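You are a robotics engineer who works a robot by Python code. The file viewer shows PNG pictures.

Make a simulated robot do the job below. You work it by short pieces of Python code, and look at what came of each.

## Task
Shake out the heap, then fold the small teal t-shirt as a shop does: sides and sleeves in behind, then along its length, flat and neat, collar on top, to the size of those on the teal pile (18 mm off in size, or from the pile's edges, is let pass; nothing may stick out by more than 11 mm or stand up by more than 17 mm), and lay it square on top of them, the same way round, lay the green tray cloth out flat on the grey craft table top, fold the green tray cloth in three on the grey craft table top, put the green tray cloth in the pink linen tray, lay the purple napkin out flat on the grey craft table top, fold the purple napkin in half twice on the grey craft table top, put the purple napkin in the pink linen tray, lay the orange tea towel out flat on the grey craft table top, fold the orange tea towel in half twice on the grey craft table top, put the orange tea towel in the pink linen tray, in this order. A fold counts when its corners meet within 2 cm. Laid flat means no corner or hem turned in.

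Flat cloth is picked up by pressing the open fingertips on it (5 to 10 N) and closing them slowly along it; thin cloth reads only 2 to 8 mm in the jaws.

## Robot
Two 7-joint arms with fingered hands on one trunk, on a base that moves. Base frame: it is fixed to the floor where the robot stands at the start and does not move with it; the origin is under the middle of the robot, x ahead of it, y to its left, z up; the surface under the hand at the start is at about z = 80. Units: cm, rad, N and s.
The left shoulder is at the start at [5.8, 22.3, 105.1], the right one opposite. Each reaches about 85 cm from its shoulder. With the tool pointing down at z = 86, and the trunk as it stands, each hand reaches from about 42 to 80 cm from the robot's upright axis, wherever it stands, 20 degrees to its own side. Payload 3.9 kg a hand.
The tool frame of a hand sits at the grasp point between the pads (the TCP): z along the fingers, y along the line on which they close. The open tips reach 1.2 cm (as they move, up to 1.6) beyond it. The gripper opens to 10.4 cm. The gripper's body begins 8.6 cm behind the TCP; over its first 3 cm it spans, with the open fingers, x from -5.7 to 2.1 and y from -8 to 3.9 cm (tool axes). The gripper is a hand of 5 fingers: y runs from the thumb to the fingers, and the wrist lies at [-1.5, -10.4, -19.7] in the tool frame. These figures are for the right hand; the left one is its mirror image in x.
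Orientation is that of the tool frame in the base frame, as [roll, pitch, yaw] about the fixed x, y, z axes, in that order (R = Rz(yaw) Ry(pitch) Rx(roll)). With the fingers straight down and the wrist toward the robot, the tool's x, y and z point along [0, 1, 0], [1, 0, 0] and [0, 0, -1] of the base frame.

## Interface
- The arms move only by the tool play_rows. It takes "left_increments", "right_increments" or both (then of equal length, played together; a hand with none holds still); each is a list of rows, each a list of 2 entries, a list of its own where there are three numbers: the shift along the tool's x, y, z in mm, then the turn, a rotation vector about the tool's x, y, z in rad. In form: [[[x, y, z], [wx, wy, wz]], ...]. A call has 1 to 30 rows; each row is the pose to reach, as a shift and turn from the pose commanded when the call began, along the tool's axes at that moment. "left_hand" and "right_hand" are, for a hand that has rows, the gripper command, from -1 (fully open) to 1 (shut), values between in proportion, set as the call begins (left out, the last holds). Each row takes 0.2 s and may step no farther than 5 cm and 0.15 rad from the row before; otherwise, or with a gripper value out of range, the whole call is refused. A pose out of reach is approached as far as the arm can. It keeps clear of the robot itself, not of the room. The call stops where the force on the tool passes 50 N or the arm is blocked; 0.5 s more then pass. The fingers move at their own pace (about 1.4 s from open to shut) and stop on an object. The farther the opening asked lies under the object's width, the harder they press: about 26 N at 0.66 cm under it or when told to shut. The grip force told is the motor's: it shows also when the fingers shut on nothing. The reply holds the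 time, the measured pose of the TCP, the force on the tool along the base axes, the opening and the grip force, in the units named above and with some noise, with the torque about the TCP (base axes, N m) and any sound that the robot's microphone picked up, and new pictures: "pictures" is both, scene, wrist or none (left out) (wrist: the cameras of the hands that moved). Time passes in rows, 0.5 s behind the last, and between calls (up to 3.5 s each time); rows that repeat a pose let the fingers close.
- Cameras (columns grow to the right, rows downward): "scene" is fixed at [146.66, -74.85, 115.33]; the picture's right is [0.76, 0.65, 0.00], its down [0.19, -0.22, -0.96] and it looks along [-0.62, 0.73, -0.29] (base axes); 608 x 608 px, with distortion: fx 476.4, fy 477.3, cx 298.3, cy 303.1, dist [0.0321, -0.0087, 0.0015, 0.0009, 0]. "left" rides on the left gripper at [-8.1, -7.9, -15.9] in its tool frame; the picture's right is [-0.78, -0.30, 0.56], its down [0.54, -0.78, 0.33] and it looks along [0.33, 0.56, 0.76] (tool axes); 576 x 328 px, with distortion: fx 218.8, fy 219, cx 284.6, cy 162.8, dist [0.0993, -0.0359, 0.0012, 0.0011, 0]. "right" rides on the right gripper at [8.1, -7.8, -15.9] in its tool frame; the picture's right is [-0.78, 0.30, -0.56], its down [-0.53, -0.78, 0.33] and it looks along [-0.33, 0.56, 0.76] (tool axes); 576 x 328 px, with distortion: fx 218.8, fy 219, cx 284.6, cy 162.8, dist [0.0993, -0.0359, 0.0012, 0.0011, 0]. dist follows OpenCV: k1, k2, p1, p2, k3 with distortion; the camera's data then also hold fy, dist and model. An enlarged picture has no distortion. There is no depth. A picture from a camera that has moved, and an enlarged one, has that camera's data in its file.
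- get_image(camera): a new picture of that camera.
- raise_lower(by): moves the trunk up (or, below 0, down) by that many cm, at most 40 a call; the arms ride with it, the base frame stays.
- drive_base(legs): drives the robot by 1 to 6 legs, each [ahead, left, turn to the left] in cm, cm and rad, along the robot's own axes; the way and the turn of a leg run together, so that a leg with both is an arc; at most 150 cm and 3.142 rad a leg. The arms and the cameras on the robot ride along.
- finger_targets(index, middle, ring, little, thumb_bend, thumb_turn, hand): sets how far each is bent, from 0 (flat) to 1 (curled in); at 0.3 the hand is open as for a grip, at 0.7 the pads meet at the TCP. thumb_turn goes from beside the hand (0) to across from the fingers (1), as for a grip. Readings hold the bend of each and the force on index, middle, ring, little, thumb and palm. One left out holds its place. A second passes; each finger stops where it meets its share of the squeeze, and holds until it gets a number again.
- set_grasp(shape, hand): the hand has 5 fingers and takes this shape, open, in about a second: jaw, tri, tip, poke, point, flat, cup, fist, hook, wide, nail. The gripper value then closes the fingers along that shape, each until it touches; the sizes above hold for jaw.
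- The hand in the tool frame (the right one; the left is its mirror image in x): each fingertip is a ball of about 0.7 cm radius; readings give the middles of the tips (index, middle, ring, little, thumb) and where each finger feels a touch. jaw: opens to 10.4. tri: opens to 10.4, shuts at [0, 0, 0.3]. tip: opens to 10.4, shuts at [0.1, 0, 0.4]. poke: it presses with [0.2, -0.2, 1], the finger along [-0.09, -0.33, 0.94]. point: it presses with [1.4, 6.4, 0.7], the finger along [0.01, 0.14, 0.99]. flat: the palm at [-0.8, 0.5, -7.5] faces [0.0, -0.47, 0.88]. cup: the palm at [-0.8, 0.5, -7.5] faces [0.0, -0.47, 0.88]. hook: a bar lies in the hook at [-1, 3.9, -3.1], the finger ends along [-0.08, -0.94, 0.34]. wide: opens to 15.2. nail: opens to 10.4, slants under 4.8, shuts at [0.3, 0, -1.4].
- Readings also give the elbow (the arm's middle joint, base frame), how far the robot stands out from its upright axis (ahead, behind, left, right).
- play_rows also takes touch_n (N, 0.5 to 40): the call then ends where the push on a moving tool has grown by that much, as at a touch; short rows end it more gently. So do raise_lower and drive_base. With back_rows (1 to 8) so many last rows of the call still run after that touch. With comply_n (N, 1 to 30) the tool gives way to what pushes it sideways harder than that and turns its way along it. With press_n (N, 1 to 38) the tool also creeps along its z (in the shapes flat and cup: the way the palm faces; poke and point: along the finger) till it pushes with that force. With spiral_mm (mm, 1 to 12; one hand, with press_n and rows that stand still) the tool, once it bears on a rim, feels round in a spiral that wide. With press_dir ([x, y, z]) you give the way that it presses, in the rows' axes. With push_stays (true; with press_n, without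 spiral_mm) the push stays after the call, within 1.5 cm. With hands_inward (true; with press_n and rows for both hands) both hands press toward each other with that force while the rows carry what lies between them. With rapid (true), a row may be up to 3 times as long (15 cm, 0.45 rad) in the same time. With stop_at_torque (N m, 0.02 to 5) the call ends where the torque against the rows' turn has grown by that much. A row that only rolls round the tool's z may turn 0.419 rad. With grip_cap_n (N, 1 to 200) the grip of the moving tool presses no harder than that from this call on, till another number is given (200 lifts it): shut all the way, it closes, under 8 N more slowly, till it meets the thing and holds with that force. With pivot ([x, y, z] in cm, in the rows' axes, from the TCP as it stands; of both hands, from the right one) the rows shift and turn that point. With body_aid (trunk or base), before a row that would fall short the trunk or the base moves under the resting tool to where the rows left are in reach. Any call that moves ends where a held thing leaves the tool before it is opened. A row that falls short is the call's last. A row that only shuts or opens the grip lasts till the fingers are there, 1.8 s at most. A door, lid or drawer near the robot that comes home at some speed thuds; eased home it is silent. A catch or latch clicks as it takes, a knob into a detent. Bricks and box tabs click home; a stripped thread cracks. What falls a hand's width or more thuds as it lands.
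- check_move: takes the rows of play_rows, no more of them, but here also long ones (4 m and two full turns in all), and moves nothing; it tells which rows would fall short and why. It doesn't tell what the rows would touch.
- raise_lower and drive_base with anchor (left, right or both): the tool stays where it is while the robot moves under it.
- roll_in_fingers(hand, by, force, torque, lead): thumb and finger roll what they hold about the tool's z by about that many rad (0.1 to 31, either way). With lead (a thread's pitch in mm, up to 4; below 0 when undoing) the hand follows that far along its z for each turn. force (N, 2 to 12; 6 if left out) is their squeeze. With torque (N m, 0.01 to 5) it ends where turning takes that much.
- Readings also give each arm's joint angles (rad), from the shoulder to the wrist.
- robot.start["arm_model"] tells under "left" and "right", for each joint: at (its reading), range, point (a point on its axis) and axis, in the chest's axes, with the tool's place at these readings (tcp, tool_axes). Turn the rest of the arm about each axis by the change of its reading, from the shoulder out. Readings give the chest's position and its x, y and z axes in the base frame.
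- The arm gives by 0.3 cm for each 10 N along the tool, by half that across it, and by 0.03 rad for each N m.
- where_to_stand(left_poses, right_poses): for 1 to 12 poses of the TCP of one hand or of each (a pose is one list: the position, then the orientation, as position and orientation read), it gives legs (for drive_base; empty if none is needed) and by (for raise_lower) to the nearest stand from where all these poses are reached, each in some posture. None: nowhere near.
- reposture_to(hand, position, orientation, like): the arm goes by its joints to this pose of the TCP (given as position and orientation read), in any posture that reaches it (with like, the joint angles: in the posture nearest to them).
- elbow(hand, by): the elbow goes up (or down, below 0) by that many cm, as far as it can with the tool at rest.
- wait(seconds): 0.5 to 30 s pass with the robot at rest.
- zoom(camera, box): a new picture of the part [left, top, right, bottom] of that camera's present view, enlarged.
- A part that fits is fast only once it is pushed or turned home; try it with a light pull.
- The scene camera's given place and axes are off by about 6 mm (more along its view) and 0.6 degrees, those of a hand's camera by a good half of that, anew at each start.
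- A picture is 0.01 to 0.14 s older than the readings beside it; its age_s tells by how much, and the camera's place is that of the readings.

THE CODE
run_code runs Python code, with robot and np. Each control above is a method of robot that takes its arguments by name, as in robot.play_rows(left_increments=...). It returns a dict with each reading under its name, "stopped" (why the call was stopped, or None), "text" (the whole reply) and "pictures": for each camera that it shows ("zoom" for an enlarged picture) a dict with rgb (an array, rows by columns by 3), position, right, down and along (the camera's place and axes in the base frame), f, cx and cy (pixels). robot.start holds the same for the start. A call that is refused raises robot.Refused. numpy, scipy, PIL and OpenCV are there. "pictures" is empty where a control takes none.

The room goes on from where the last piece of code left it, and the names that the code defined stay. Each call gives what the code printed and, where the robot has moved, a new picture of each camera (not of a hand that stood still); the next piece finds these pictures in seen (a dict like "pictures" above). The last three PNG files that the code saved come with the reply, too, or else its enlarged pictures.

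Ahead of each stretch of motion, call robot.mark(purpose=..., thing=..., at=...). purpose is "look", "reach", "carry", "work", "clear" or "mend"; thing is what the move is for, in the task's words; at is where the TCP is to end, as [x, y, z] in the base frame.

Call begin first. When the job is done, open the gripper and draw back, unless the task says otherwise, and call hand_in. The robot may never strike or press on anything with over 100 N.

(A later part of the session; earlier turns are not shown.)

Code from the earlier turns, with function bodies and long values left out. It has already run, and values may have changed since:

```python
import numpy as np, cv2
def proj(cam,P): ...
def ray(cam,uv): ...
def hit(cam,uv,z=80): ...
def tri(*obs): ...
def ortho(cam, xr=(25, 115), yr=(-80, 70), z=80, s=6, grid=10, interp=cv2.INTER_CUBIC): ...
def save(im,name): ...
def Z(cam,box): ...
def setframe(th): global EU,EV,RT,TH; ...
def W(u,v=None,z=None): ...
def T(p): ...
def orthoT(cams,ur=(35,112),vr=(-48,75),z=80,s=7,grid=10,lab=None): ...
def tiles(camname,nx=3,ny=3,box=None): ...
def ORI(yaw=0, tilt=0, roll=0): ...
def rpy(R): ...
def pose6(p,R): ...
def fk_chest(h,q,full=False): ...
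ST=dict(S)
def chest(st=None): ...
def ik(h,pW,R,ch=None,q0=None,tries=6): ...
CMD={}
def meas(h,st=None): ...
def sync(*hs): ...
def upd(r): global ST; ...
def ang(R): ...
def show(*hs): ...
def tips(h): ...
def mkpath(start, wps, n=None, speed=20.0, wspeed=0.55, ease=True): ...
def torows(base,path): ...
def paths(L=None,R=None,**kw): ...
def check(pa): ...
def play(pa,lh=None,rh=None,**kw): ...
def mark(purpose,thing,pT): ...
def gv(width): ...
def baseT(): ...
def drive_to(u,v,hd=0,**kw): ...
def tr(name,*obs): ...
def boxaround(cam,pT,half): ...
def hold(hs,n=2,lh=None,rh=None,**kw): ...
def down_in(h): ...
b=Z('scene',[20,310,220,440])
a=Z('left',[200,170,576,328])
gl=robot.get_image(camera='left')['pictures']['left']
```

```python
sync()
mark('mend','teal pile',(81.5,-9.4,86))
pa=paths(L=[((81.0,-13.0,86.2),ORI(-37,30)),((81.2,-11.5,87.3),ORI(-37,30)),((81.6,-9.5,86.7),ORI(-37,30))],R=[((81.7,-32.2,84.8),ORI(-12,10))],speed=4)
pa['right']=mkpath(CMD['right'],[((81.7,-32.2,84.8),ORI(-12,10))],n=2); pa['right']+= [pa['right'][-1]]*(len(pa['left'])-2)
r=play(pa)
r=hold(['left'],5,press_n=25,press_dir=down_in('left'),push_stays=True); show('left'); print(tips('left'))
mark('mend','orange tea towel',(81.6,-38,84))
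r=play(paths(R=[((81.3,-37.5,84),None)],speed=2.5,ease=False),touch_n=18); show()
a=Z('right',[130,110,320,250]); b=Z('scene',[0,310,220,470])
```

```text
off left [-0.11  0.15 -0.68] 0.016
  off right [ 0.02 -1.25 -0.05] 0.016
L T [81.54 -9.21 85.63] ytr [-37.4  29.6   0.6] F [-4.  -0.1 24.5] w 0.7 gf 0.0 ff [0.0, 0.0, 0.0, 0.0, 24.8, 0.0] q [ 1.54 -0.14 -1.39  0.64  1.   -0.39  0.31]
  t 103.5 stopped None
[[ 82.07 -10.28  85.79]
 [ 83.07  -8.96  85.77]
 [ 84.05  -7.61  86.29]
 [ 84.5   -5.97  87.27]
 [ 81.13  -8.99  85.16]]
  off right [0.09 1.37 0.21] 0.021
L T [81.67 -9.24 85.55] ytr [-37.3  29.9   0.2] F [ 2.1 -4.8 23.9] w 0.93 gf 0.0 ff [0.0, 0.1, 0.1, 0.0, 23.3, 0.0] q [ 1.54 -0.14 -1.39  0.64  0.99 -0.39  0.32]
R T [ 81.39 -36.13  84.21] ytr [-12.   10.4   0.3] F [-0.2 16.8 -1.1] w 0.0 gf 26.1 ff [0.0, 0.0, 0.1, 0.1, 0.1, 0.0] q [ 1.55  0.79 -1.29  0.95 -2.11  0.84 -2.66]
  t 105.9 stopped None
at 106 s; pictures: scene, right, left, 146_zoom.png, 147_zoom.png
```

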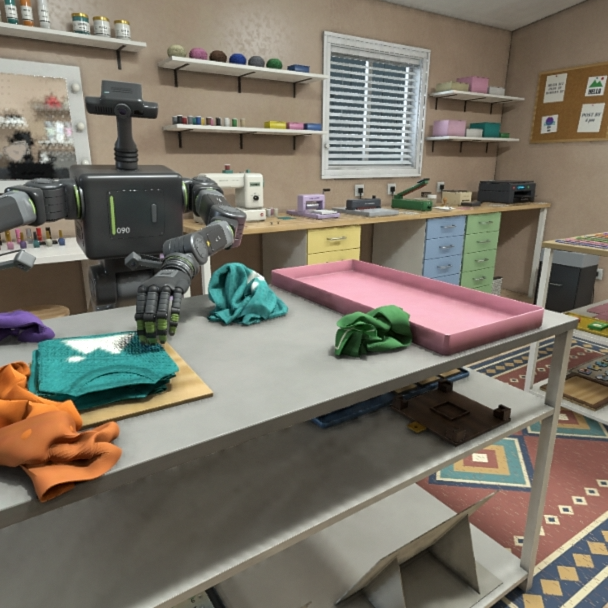

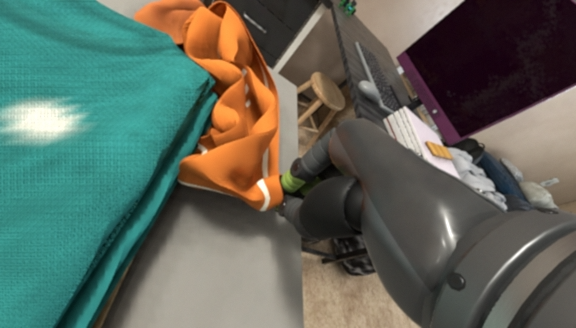

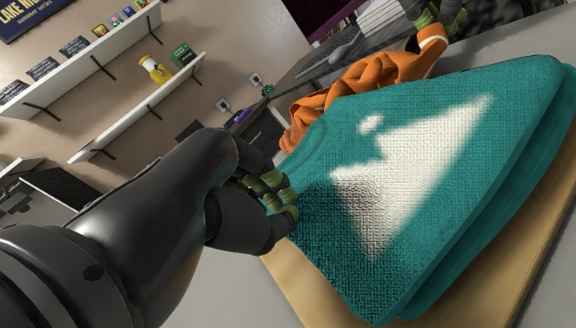

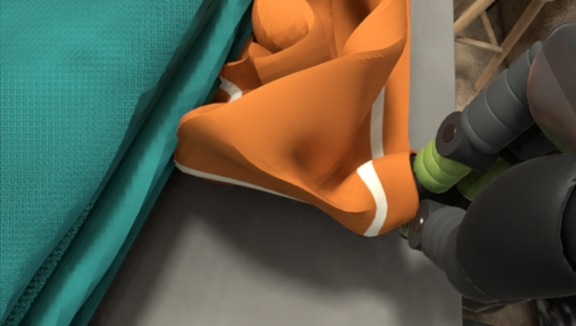

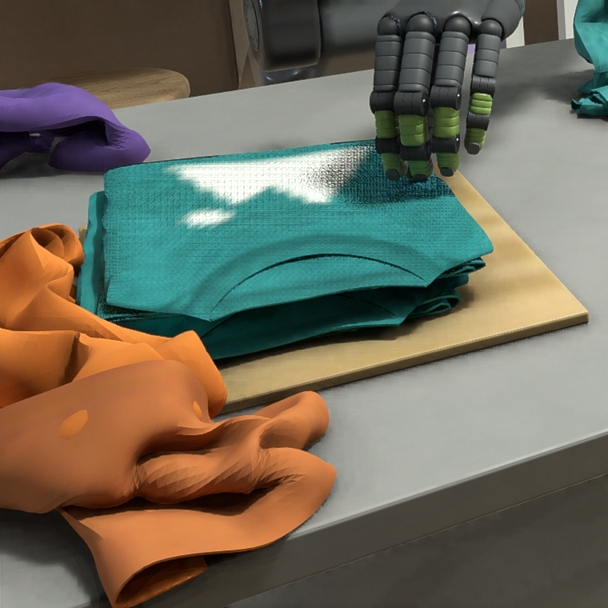

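```python
sync()
pa=paths(L=[((81.6,-9.3,85.9),ORI(-37,30)),((81.3,-9.3,88.5),ORI(-37,30))],speed=4)
pa['right']=mkpath(CMD['right'],[((81.4,-35,83.6),ORI(-12,10))],n=1); pa['right']+= [pa['right'][-1]]*(len(pa['left'])-1)
r=play(pa); show()
def pilepos():
    im=robot.get_image(camera='scene')['pictures']['scene']; z=Z('scene',[0,310,240,450]); 
    o=orthoT([z],ur=(62,104),vr=(-35,4),z=84.3,s=10,grid=0); m=(o.min(2)>200).astype(np.uint8)
    n,lab,st,ce=cv2.connectedComponentsWithStats(m); return z,[(round(104-c[1]/10,1),round(4-c[0]/10,1),int(s[4])) for c,s in zip(ce[1:],st[1:]) if s[4]>100]
print(pilepos()[1])
r=play(paths(R=[((81.4,-41.5,82.3),None)],speed=3,ease=False),touch_n=10); show('right')
z,pp=pilepos(); print(pp)
a=Z('right',[130,110,320,250])
```

```text
off left [ 0.17  0.45 -1.54] 0.029
  off right [ 0.   -1.17  0.03] 0.025
L T [81.47 -8.85 86.96] ytr [-37.   28.5   0.7] F [-0.3 -0.1  2.9] w 0.62 gf 0.1 ff [0.1, 0.1, 0.0, 0.0, 2.8, 0.1] q [ 1.59 -0.11 -1.46  0.71  1.   -0.43  0.41]
R T [ 81.4  -36.17  83.63] ytr [-12.6  10.3  -1.2] F [0.8 0.2 0.2] w 0.0 gf 26.3 ff [0.0, 0.0, 0.0, 0.1, 0.0, 0.0] q [ 1.54  0.8  -1.31  0.98 -2.15  0.85 -2.61]
  t 111.5 stopped None
[(np.float64(81.2), np.float64(-21.3), 344), (np.float64(75.8), np.float64(-17.1), 5393)]
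R T [ 81.23 -41.56  82.33] ytr [-12.5  10.2  -1.2] F [0.5 0.  0.2] w 0.0 gf 26.2 ff [0.1, 0.1, 0.1, 0.1, 0.1, 0.0] q [ 1.52  0.8  -1.28  0.81 -2.03  0.77 -2.82]
  t 115.3 stopped None
[(np.float64(75.4), np.float64(-16.9), 5838), (np.float64(80.9), np.float64(-21.2), 373)]
at 116 s; pictures: scene, right, left, 151_zoom.png, 154_zoom.png, 155_zoom.png
```

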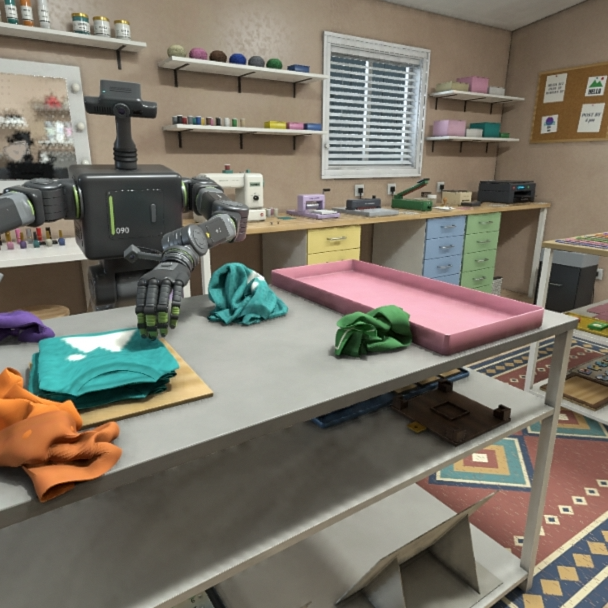

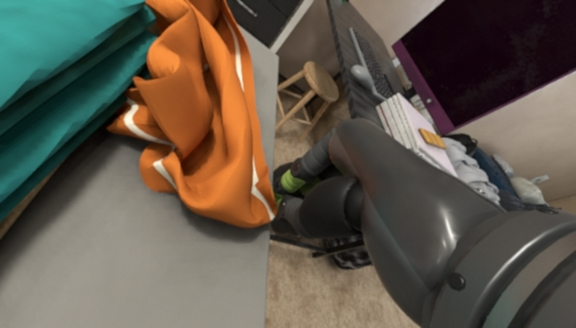

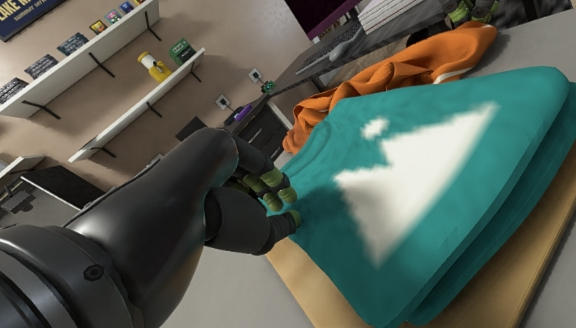

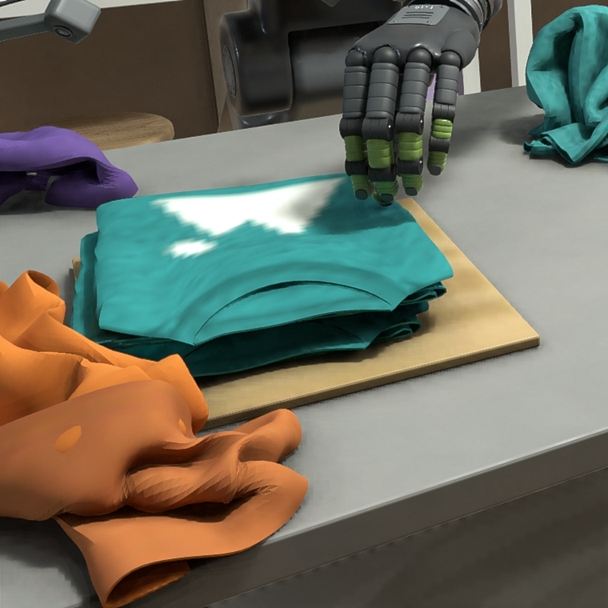

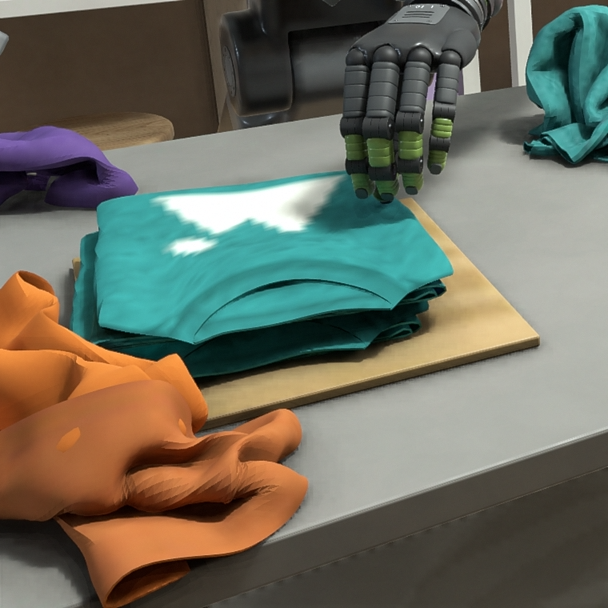

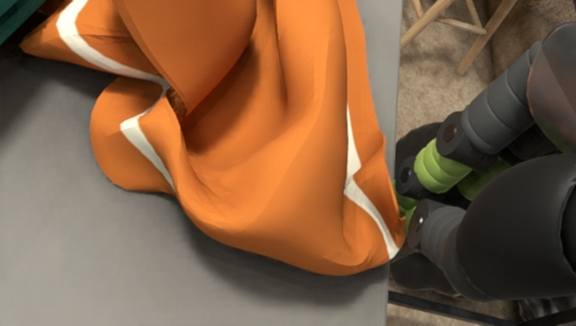

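```python
a=Z('right',[70,60,190,160]); b=Z('right',[100,0,240,100]); c=Z('scene',[0,345,90,435])
```

```text
at 120 s; pictures: 157_zoom.png, 158_zoom.png, 159_zoom.png
```

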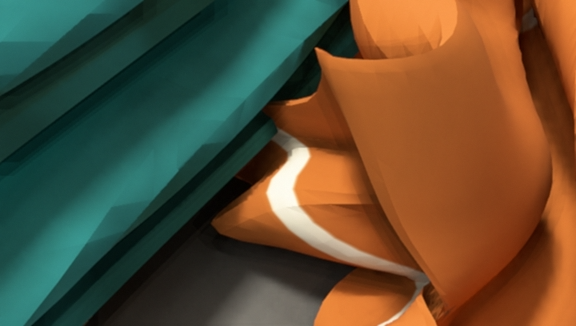

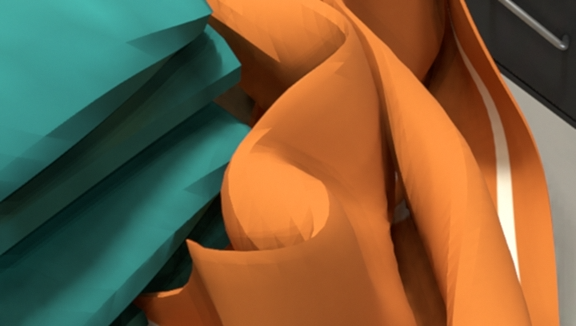

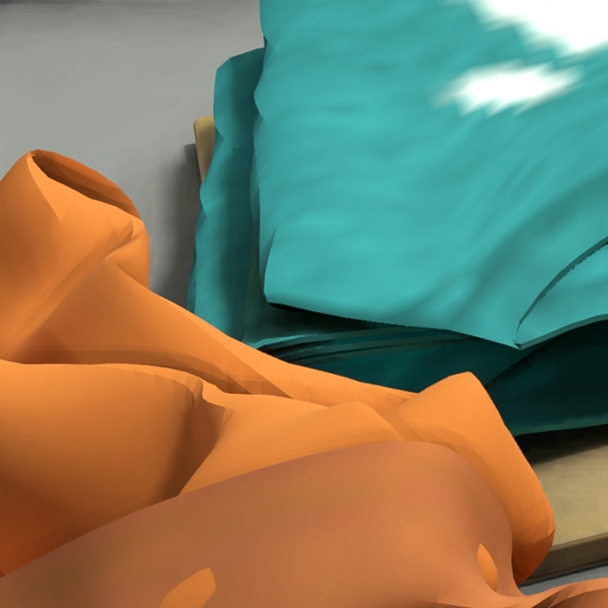

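```python
sync()
mark('mend','orange tea towel',(78,-50,83))
pa=paths(R=[((78,-50,83),ORI(-20,14))],speed=3,ease=False)
print(check(pa)['text'][:200])
r=play(pa,touch_n=4); show()
z,pp=pilepos(); print(pp)
a=Z('right',[20,20,300,250])
```

```text
every row is in reach
right fingertips at the last pose, as now bent (base frame): [[61.2, -69.7, 82.5], [60.0, -71.0, 82.5], [59.0, -72.2, 82.8], [58.0, -73.5, 84.1], [60.6, -70.3, 82.8]]
L T [81.57 -8.96 86.78] ytr [-36.8  28.9   0.5] F [-0.4  0.8  0.1] w 0.57 gf 0.1 ff [0.0, 0.0, 0.0, 0.1, 0.0, 0.0] q [ 1.59 -0.11 -1.46  0.71  1.   -0.42  0.41]
R T [ 78.11 -49.97  82.8 ] ytr [-19.8  13.7  -0.1] F [0.5 0.3 0.6] w 0.0 gf 26.1 ff [0.0, 0.0, 0.0, 0.0, 0.0, 0.1] q [ 1.49  0.95 -1.25  0.84 -2.04  0.7  -2.78]
  t 124.0 stopped None
[(np.float64(75.5), np.float64(-17.3), 6147), (np.float64(80.7), np.float64(-22.3), 371)]
at 125 s; pictures: scene, right, 163_zoom.png, 164_zoom.png
```

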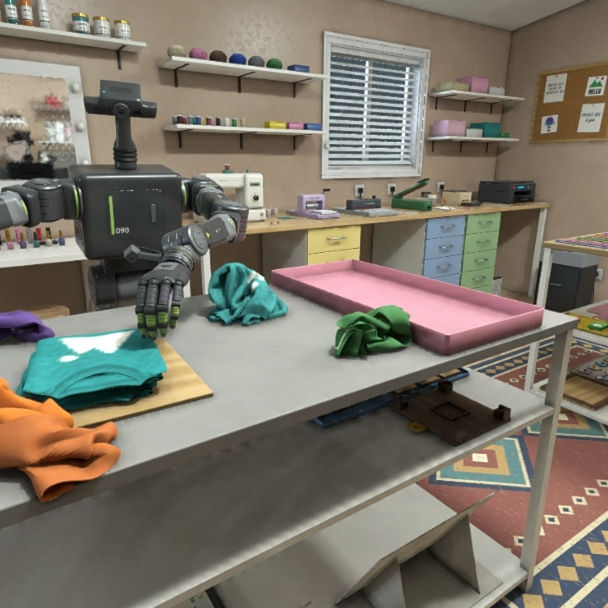

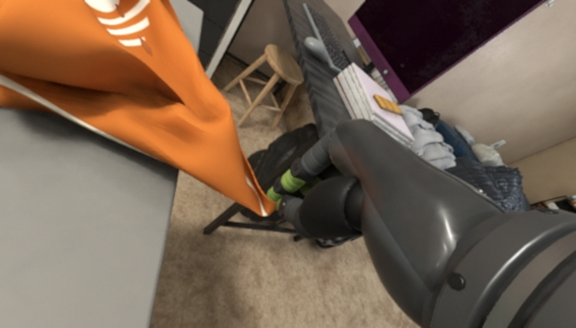

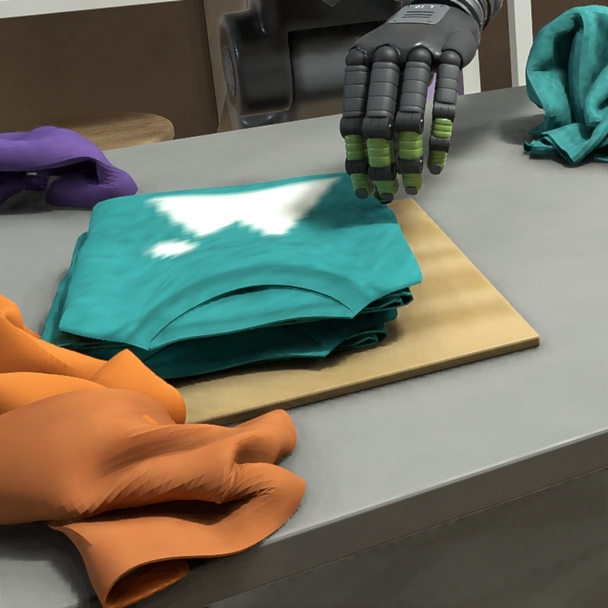

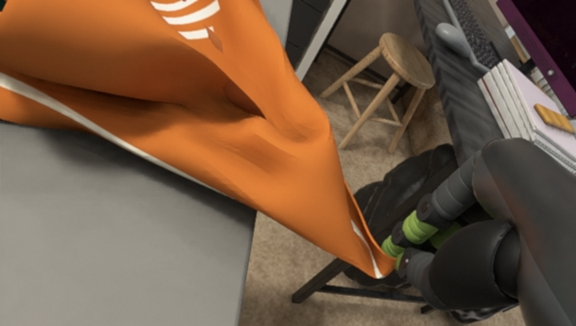

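```python
a=Z('left',[270,0,520,140]); c=Z('scene',[0,345,90,435]); b=Z('right',[0,30,120,140])
r=upd(robot.wait(seconds=0.5)); print(T(ST['right_wrist_force']), ST.get('right_mean force'))
```

```text
[ 0.27 -0.55 -0.5 ] [0.07, 0.05, 0.01]
at 129 s; pictures: scene, 166_zoom.png, 167_zoom.png, 168_zoom.png
```

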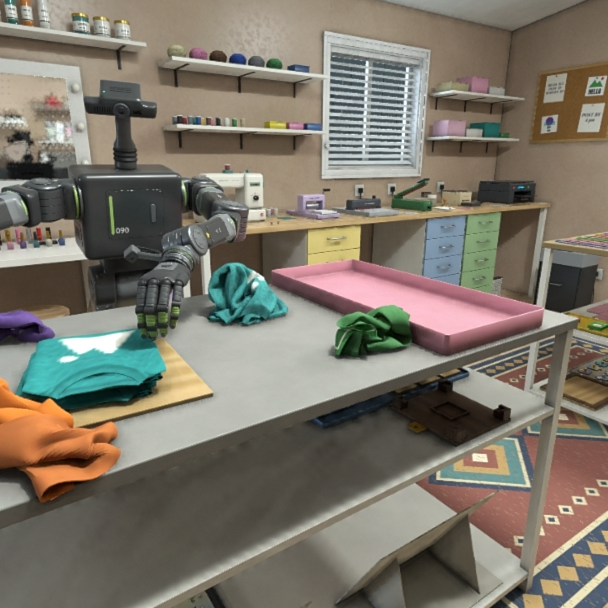

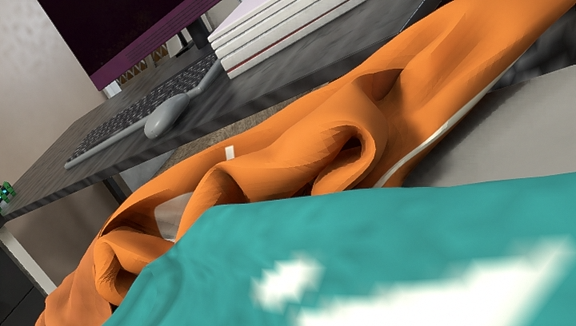

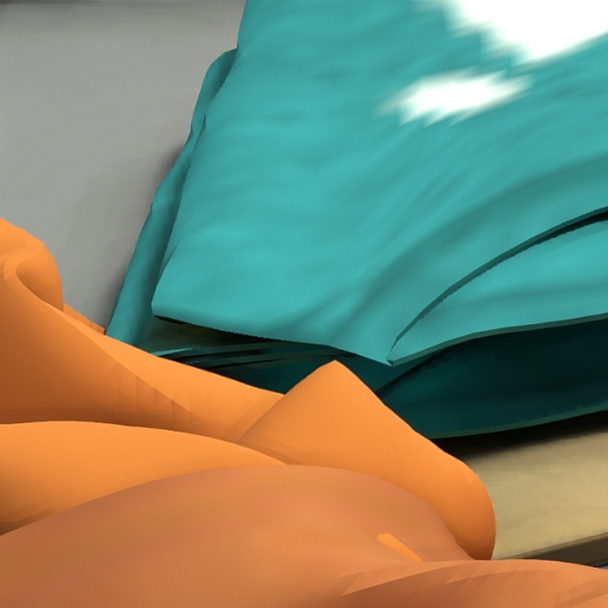

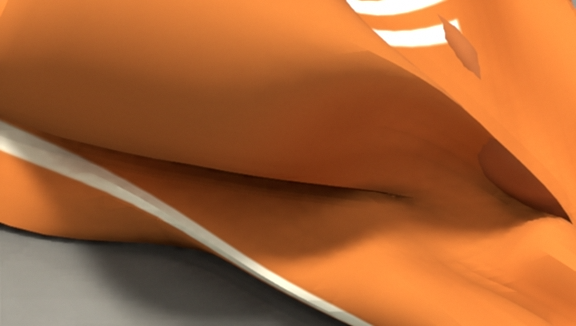

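```python
mark('carry','orange tea towel',(62,-35,85))
pa=paths(R=[((78,-51,96),ORI(-20,22))],speed=6)
r=play(pa); show('right'); z,pp=pilepos(); print(pp)
```

```text
R T [ 78.04 -51.12  96.01] ytr [-19.9  21.7   0.2] F [ 0.   0.3 -0.1] w 0.0 gf 26.3 ff [0.1, 0.0, 0.0, 0.1, 0.0, 0.1] q [ 1.66  1.03 -1.21  0.98 -2.1   0.81 -2.77]
  t 132.5 stopped None
[(np.float64(73.9), np.float64(-19.5), 7454), (np.float64(77.4), np.float64(-25.8), 417)]
at 133 s; pictures: scene, right, 173_zoom.png
```

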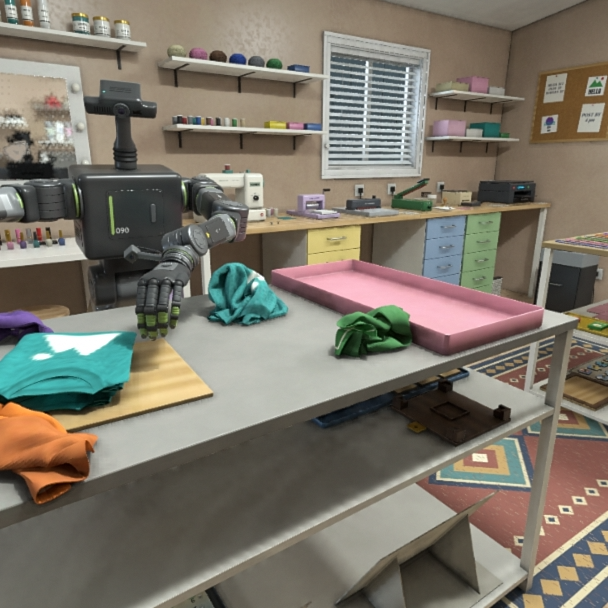

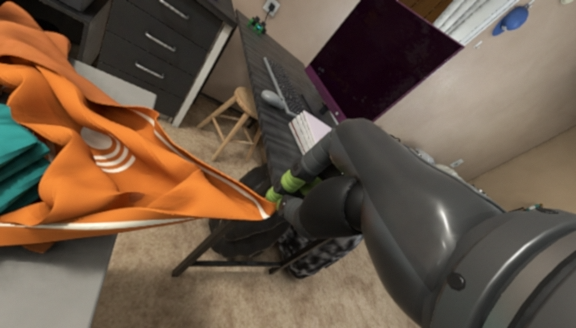

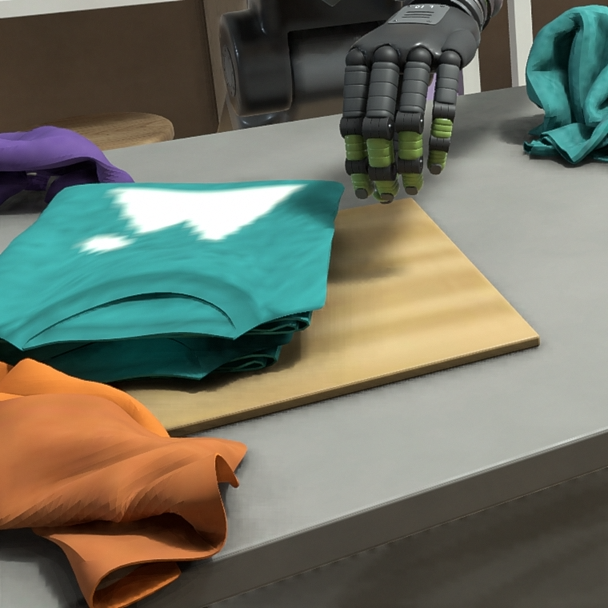

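```python
gl=robot.get_image(camera='left')['pictures']['left']; gr=robot.get_image(camera='right')['pictures']['right']
a=Z('right',[0,90,150,260]); b=Z('left',[270,0,576,328])
save(orthoT([gl],ur=(58,104),vr=(-45,0),z=84.5,s=16,grid=5),'a.png'); save(a['rgb'],'b.png'); save(gl['rgb'],'c.png')
```

```text
at 137 s; pictures: a.png, b.png, c.png
```

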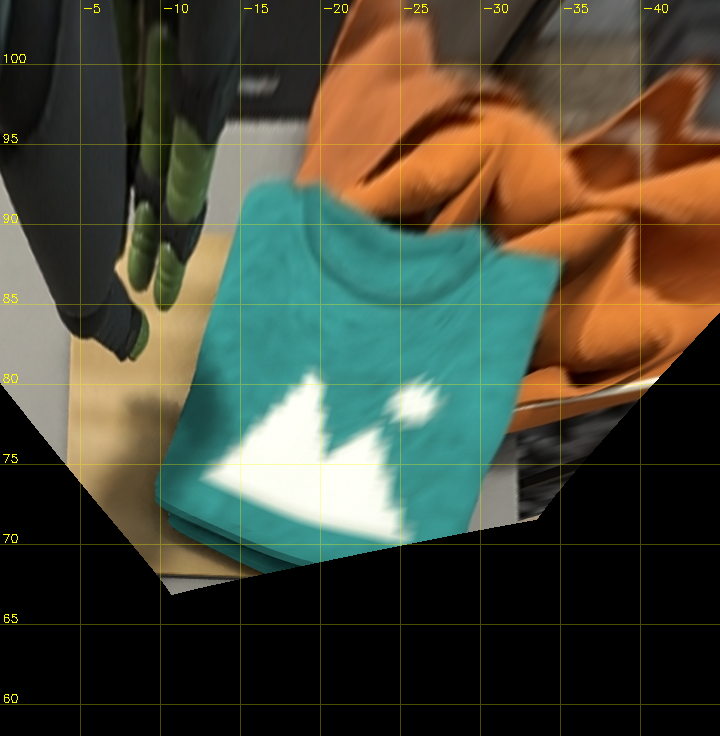

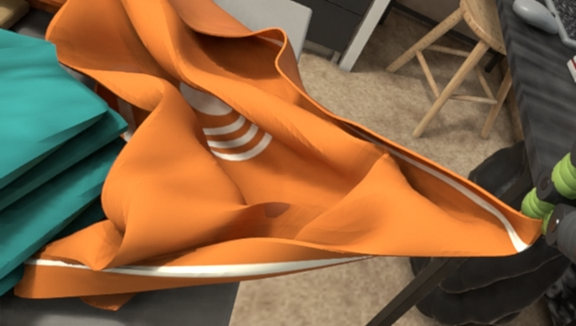

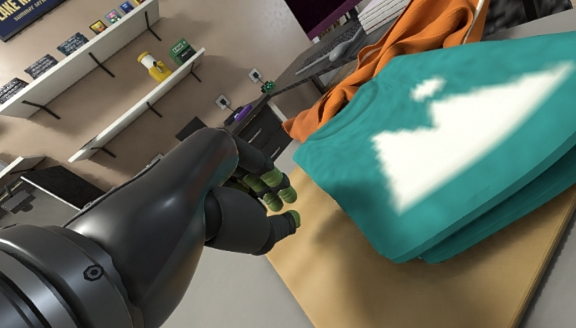

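```python
print([np.round(T(hit(a,(22,275),z)),1) for z in (80,81,82,83)])
sync()
mark('mend','teal pile',(79.5,-16.5,86))
pa=paths(L=[((80.5,-13,88),ORI(-39,32)),((79.8,-16.7,87.2),ORI(-40,33))],R=[((78,-53,89),ORI(-30,30))],speed=8)
print(check(pa)['text'][:200])
r=play(pa)
r=hold(['left'],5,press_n=22,press_dir=down_in('left'),push_stays=True); show('left')
mark('mend','orange tea towel',(77,-61,89))
pa=paths(R=[((77,-61,88),ORI(-35,35))],speed=3,ease=False); print(check(pa)['text'][:200])
r=play(pa,touch_n=10); show()
z,pp=pilepos(); print(pp)
```

```text
[array([ 80.8, -34.2,  80. ]), array([ 80.4, -34.4,  81. ]), array([ 79.9, -34.6,  82. ]), array([ 79.5, -34.7,  83. ])]
every row is in reach
left fingertips at the last pose, as now bent (base frame): [[71.8, -40.0, 87.4], [73.3, -39.0, 87.4], [74.6, -38.0, 87.8], [75.5, -36.7, 88.9], [71.4, -38.2, 86.4]]
right finger
L T [ 79.81 -16.71  85.54] ytr [-40.1  33.2   0.4] F [-2.1  0.6 13.3] w 0.62 gf 0.2 ff [0.0, 0.0, 0.1, 0.1, 12.9, 0.1] q [ 1.54 -0.35 -1.42  0.41  1.09 -0.26  0.21]
  t 140.6 stopped None
every row is in reach
right fingertips at the last pose, as now bent (base frame): [[57.3, -80.1, 87.6], [55.8, -81.1, 87.5], [54.4, -81.9, 87.8], [52.9, -82.5, 89.0], [56.4, -80.5, 87.8]]
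L T [ 79.85 -16.83  85.67] ytr [-40.   33.8   0. ] F [ 3.8 -0.9 24. ] w 1.01 gf 0.0 ff [0.0, 0.0, 0.0, 0.0, 23.2, 0.0] q [ 1.54 -0.36 -1.4   0.39  1.13 -0.25  0.16]
R T [ 77.07 -60.91  87.65] ytr [-35.1  35.   -0.1] F [-0.1  0.1 -0.4] w 0.0 gf 25.8 ff [0.1, 0.1, 0.1, 0.1, 0.1, 0.0] q [ 1.4   1.04 -1.2   0.86 -2.72  0.49 -2.1 ]
  t 145.3 stopped None
[(np.float64(80.6), np.float64(-26.8), 254), (np.float64(75.0), np.float64(-23.3), 2028)]
at 146 s; pictures: scene, right, left, 185_zoom.png
```

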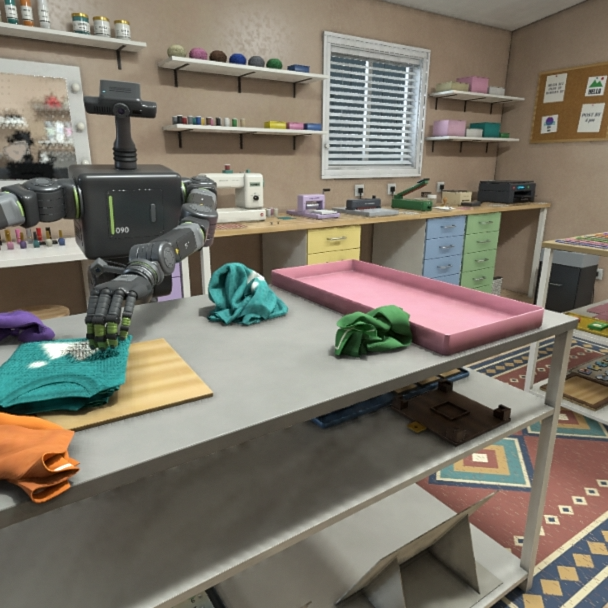

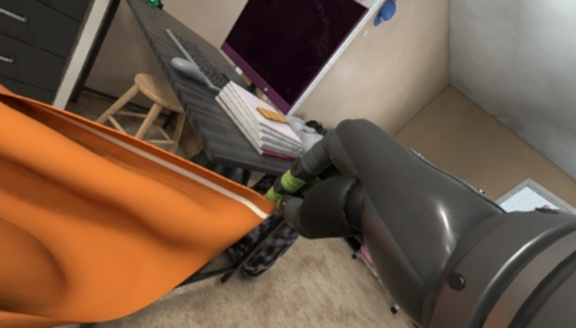

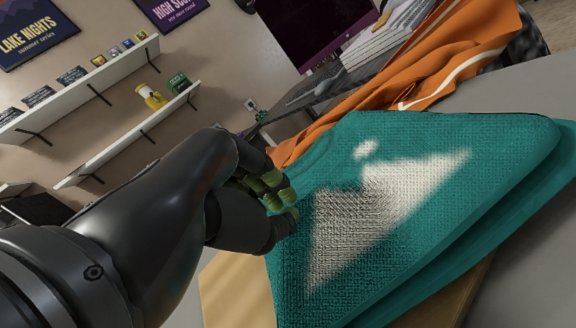

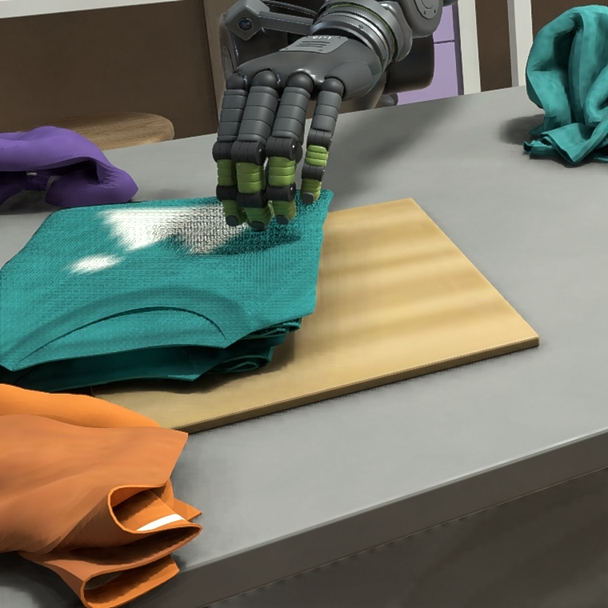

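```python
a=Z('left',[330,20,530,140])
mark('carry','orange tea towel',(84,-42,128))
pa=paths(R=[((80,-57,100),ORI(-30,40)),((85,-46,118),ORI(-22,52))],speed=12); print(check(pa)['text'][:200])
r=play(pa,touch_n=6); show()
```

```text
every row is in reach
right fingertips at the last pose, as now bent (base frame): [[69.3, -67.8, 117.7], [68.1, -69.1, 117.5], [66.8, -70.2, 117.8], [65.2, -70.9, 118.8], [68.5, -68.3, 117.8]]
L T [ 79.87 -16.81  85.5 ] ytr [-40.1  33.6  -0.1] F [ 0.7 -1.  22.1] w 1.05 gf 0.0 ff [0.1, 0.1, 0.1, 0.1, 21.8, 0.0] q [ 1.53 -0.36 -1.4   0.38  1.14 -0.26  0.14]
R T [ 84.99 -45.88 117.91] ytr [-21.7  52.1  -0.6] F [ 1.2  0.1 -0.7] w 0.0 gf 26.2 ff [0.0, 0.1, 0.0, 0.0, 0.0, 0.1] q [ 1.88  0.83 -1.18  0.9  -2.62  0.62 -2.45]
  t 160.0 stopped None
at 160 s; pictures: scene, right, 187_zoom.png
```

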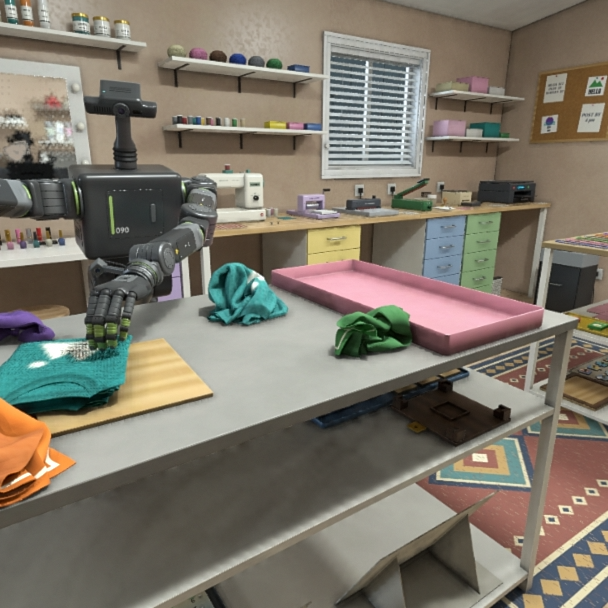

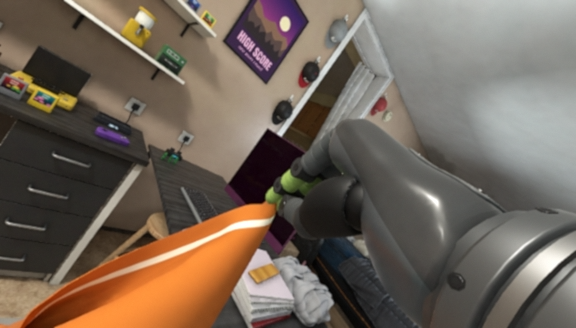

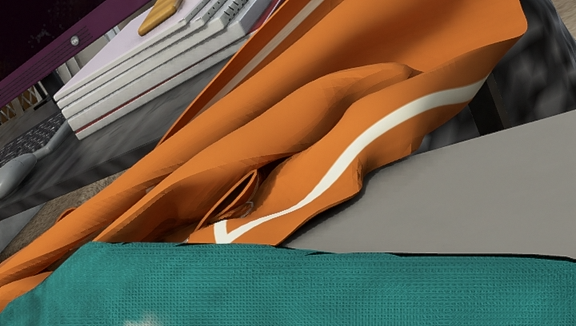

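```python
gl=robot.get_image(camera='left')['pictures']['left']; save(gl['rgb'],'a.png'); b=Z('scene',[0,370,140,510]); save(b['rgb'],'b.png')
print(T(hit(seen['scene'],(76,463),80)),T(hit(seen['scene'],(0,507),80)))
```

```text
[104.83 -25.43  80.  ] [108.64 -33.38  80.  ]
at 162 s; pictures: a.png, b.png
```

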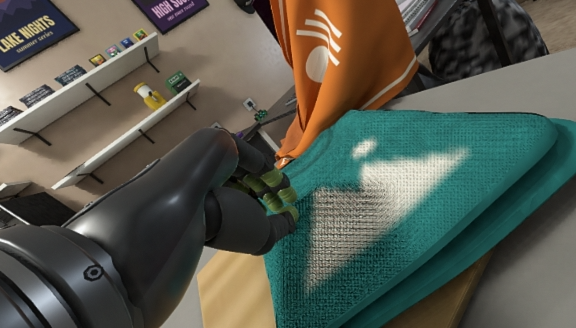

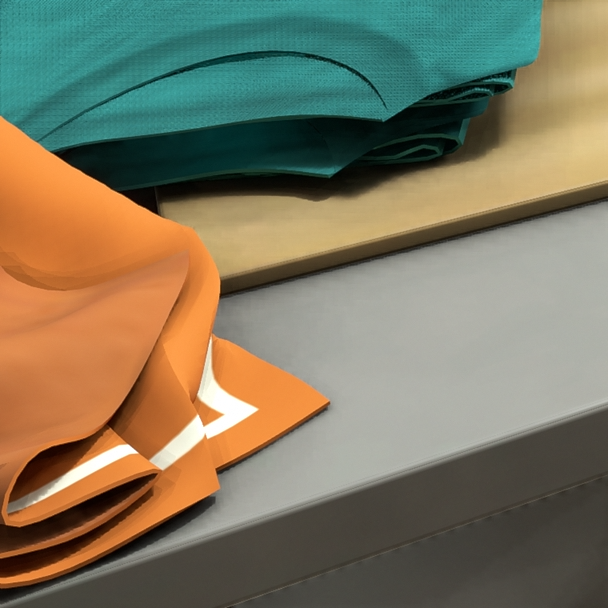

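```python
for tgt in [((84,-36,148),ORI(-15,95)),((82,-36,150),ORI(-15,100)),((80,-36,150),ORI(-15,90))]:
    pa=paths(R=[((88,-39,133),ORI(-18,75)),tgt],speed=16); t=check(pa)['text']; print(t[:250])
    if t.startswith('every'): break
if t.startswith('every'):
    r=play(pa); show()
    gl=robot.get_image(camera='left')['pictures']['left']; save(gl['rgb'],'a.png')
```

```text
right hand would fall short: row 6, 7, 8, 9, 10, 11, 12, 13 (row 6: joint 5 at its end (1 is at the shoulder); short by 2.5 cm and 0.07 rad; another posture of the arm reaches the last pose; with body_aid the robot looks for a place from which the ro
right hand would fall short: row 6, 7, 8, 9, 10, 11, 12, 13, 14 (row 6: joint 5 at its end (1 is at the shoulder); short by 2.7 cm and 0.07 rad; another posture of the arm reaches the last pose; with body_aid the robot looks for a place from which th
right hand would fall short: row 5, 6, 7, 8, 9, 10, 11, 12, 13, 14 (row 5: joint 5 at its end (1 is at the shoulder); short by 0.6 cm and 0.017 rad; another posture of the arm reaches the last pose; with body_aid the robot looks for a place from whic
at 162 s; pictures: scene
```

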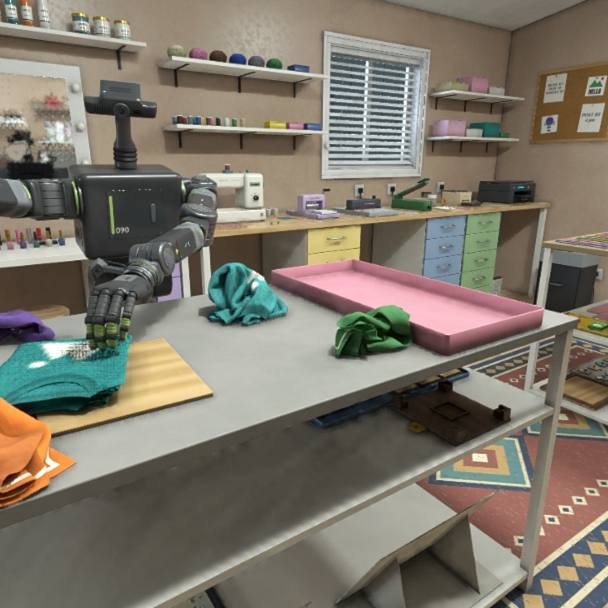

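```python
def ok(pa,verbose=True):
    t=check(pa)['text']; g=t.startswith('every')
    if verbose: print('OK' if g else t.split('\n')[0][:260])
    return g
cands=[[((84,-40,132),ORI(-15,58)),((75,-35,148),ORI(-10,66))],
       [((84,-40,132),ORI(-5,58)),((75,-35,150),ORI(5,68))],
       [((82,-40,132),ORI(-15,52)),((70,-35,148),ORI(-10,55))]]
res=[ok(paths(R=c,speed=16)) for c in cands]
```

```text
OK
right hand would fall short: row 6, 7, 8, 9, 10, 11, 12, 13, 14 (row 6: joint 7 at its end (1 is at the shoulder); short by 0.5 cm and 0.017 rad; another posture of the arm reaches the last pose; with body_aid the robot looks for a place from which the rows ar
OK
at 162 s; pictures: scene
```

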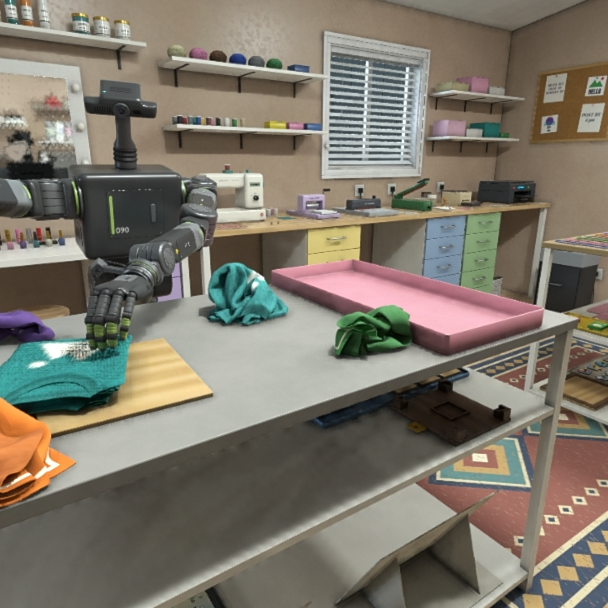

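```python
r=play(paths(R=cands[0],speed=16)); show()
gl=robot.get_image(camera='left')['pictures']['left']; save(gl['rgb'],'a.png')
```

```text
L T [ 79.81 -16.77  85.5 ] ytr [-40.1  33.6   0.1] F [-0.7  0.5 21.7] w 0.8 gf 0.1 ff [0.0, 0.0, 0.1, 0.1, 21.7, 0.1] q [ 1.53 -0.37 -1.4   0.38  1.14 -0.26  0.14]
R T [ 74.91 -34.84 147.73] ytr [-9.3 66.2 -0.7] F [-0.5 -0.2 -0.3] w 0.0 gf 26.5 ff [0.0, 0.0, 0.0, 0.0, 0.0, 0.0] q [ 2.37  0.65 -1.13  0.81 -2.29  0.77 -2.85]
  t 165.4 stopped None
at 166 s; pictures: scene, right, a.png
```

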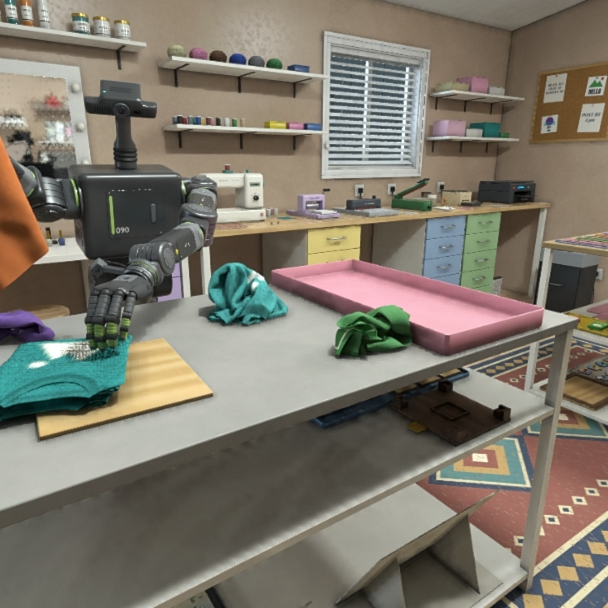

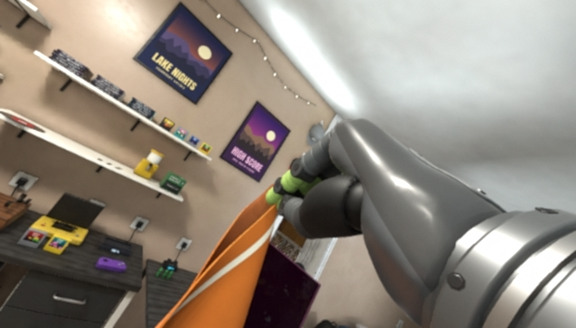

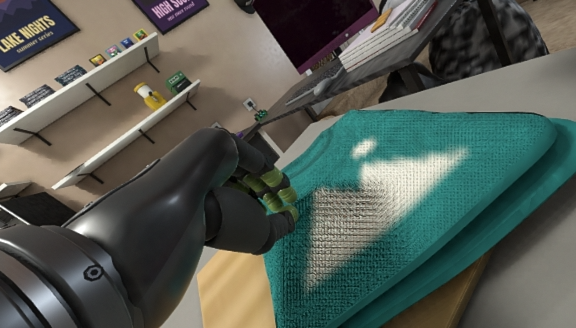

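```python
sync('left')
mark('clear','teal pile',(64,20,104))
pa=paths(L=[((79,-15.5,92),ORI(-38,30)),((72,2,102),ORI(-20,18)),((64,22,106),ORI(0,8))],speed=22)
if ok(pa): r=play(pa,lh=gv(8)); sync('left')
mark('mend','orange tea towel',(54,-14,84))
pa=paths(R=[((64,-14,144),ORI(-3,58)),((57,-2,134),ORI(0,46)),((56,-4,112),ORI(0,20)),((55,-9,95),ORI(0,6)),((54,-16,84.5),ORI(0,0))],speed=18)
if ok(pa): r=play(pa)
show()
```

```text
OK
  off left [ 0.13 -0.05 -0.77] 0.014
OK
L T [ 64.01  21.96 105.17] ytr [0.3 7.5 0.5] F [ 0.5  0.1 -0.1] w 8.06 gf 0.0 ff [0.0, 0.0, 0.0, 0.0, 0.1, 0.0] q [ 2.02  0.68 -1.34  1.78  1.18 -1.56  1.04]
R T [ 54.12 -15.68  84.19] ytr [-0.3  0.  -0.5] F [ 1.1  0.4 -0.1] w 0.0 gf 26.0 ff [0.1, 0.0, 0.0, 0.0, 0.0, 0.0] q [ 1.63  1.12 -1.47  2.27 -2.22  1.36 -1.93]
  t 178.7 stopped None
at 179 s; pictures: scene, right, left
```

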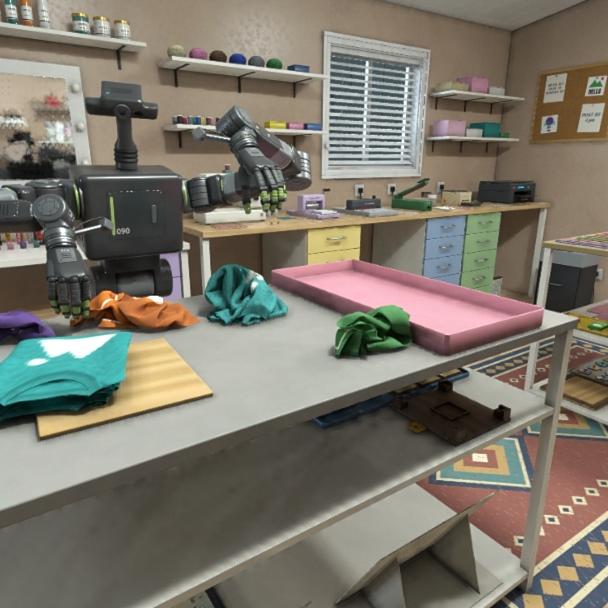

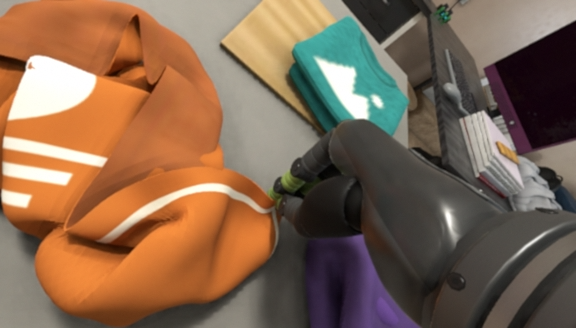

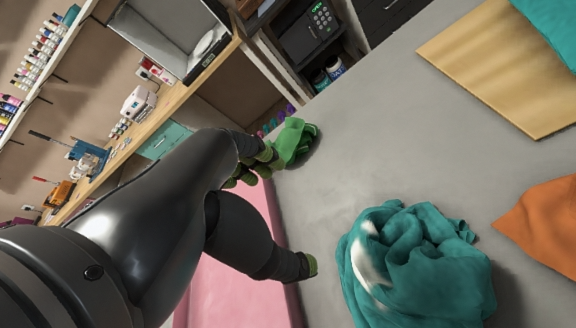

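```python
mark('clear','orange tea towel',(60,-17,100))
r=hold(['right'],1,rh=gv(9))
r=play(paths(R=[((54.5,-17,92),ORI(0,0)),((62,-14,103),ORI(0,3))],speed=20))
mark('mend','teal pile',(78,-38,90))
r=drive_to(7.3,-15); show()
P2=dict(r['pictures']); gl=robot.get_image(camera='left')['pictures']['left']; gr=robot.get_image(camera='right')['pictures']['right']
save(orthoT([gl],ur=(40,108),vr=(-45,10),z=80.3,s=12,grid=5),'a.png');save(orthoT([gr],ur=(40,108),vr=(-45,10),z=80.3,s=12,grid=5),'b.png')
```

```text
base [  7.11 -14.74  -0.06] None
L T [ 64.26  -0.55 105.2 ] ytr [-0.5  7.4  0.6] F [-0.3  0.5 -0.4] w 8.06 gf 0.1 ff [0.1, 0.1, 0.1, 0.0, 0.0, 0.0] q [ 2.04  0.68 -1.36  1.78  1.19 -1.55  1.05]
R T [ 61.7  -36.45 102.56] ytr [-0.8  3.1 -0.1] F [-0.   0.5  0. ] w 8.75 gf 0.0 ff [0.0, 0.0, 0.1, 0.0, 0.0, 0.0] q [ 1.97  0.87 -1.31  1.86 -1.9   1.57 -2.18]
  t 184.5 stopped None
at 185 s; pictures: scene, right, left, a.png, b.png
```

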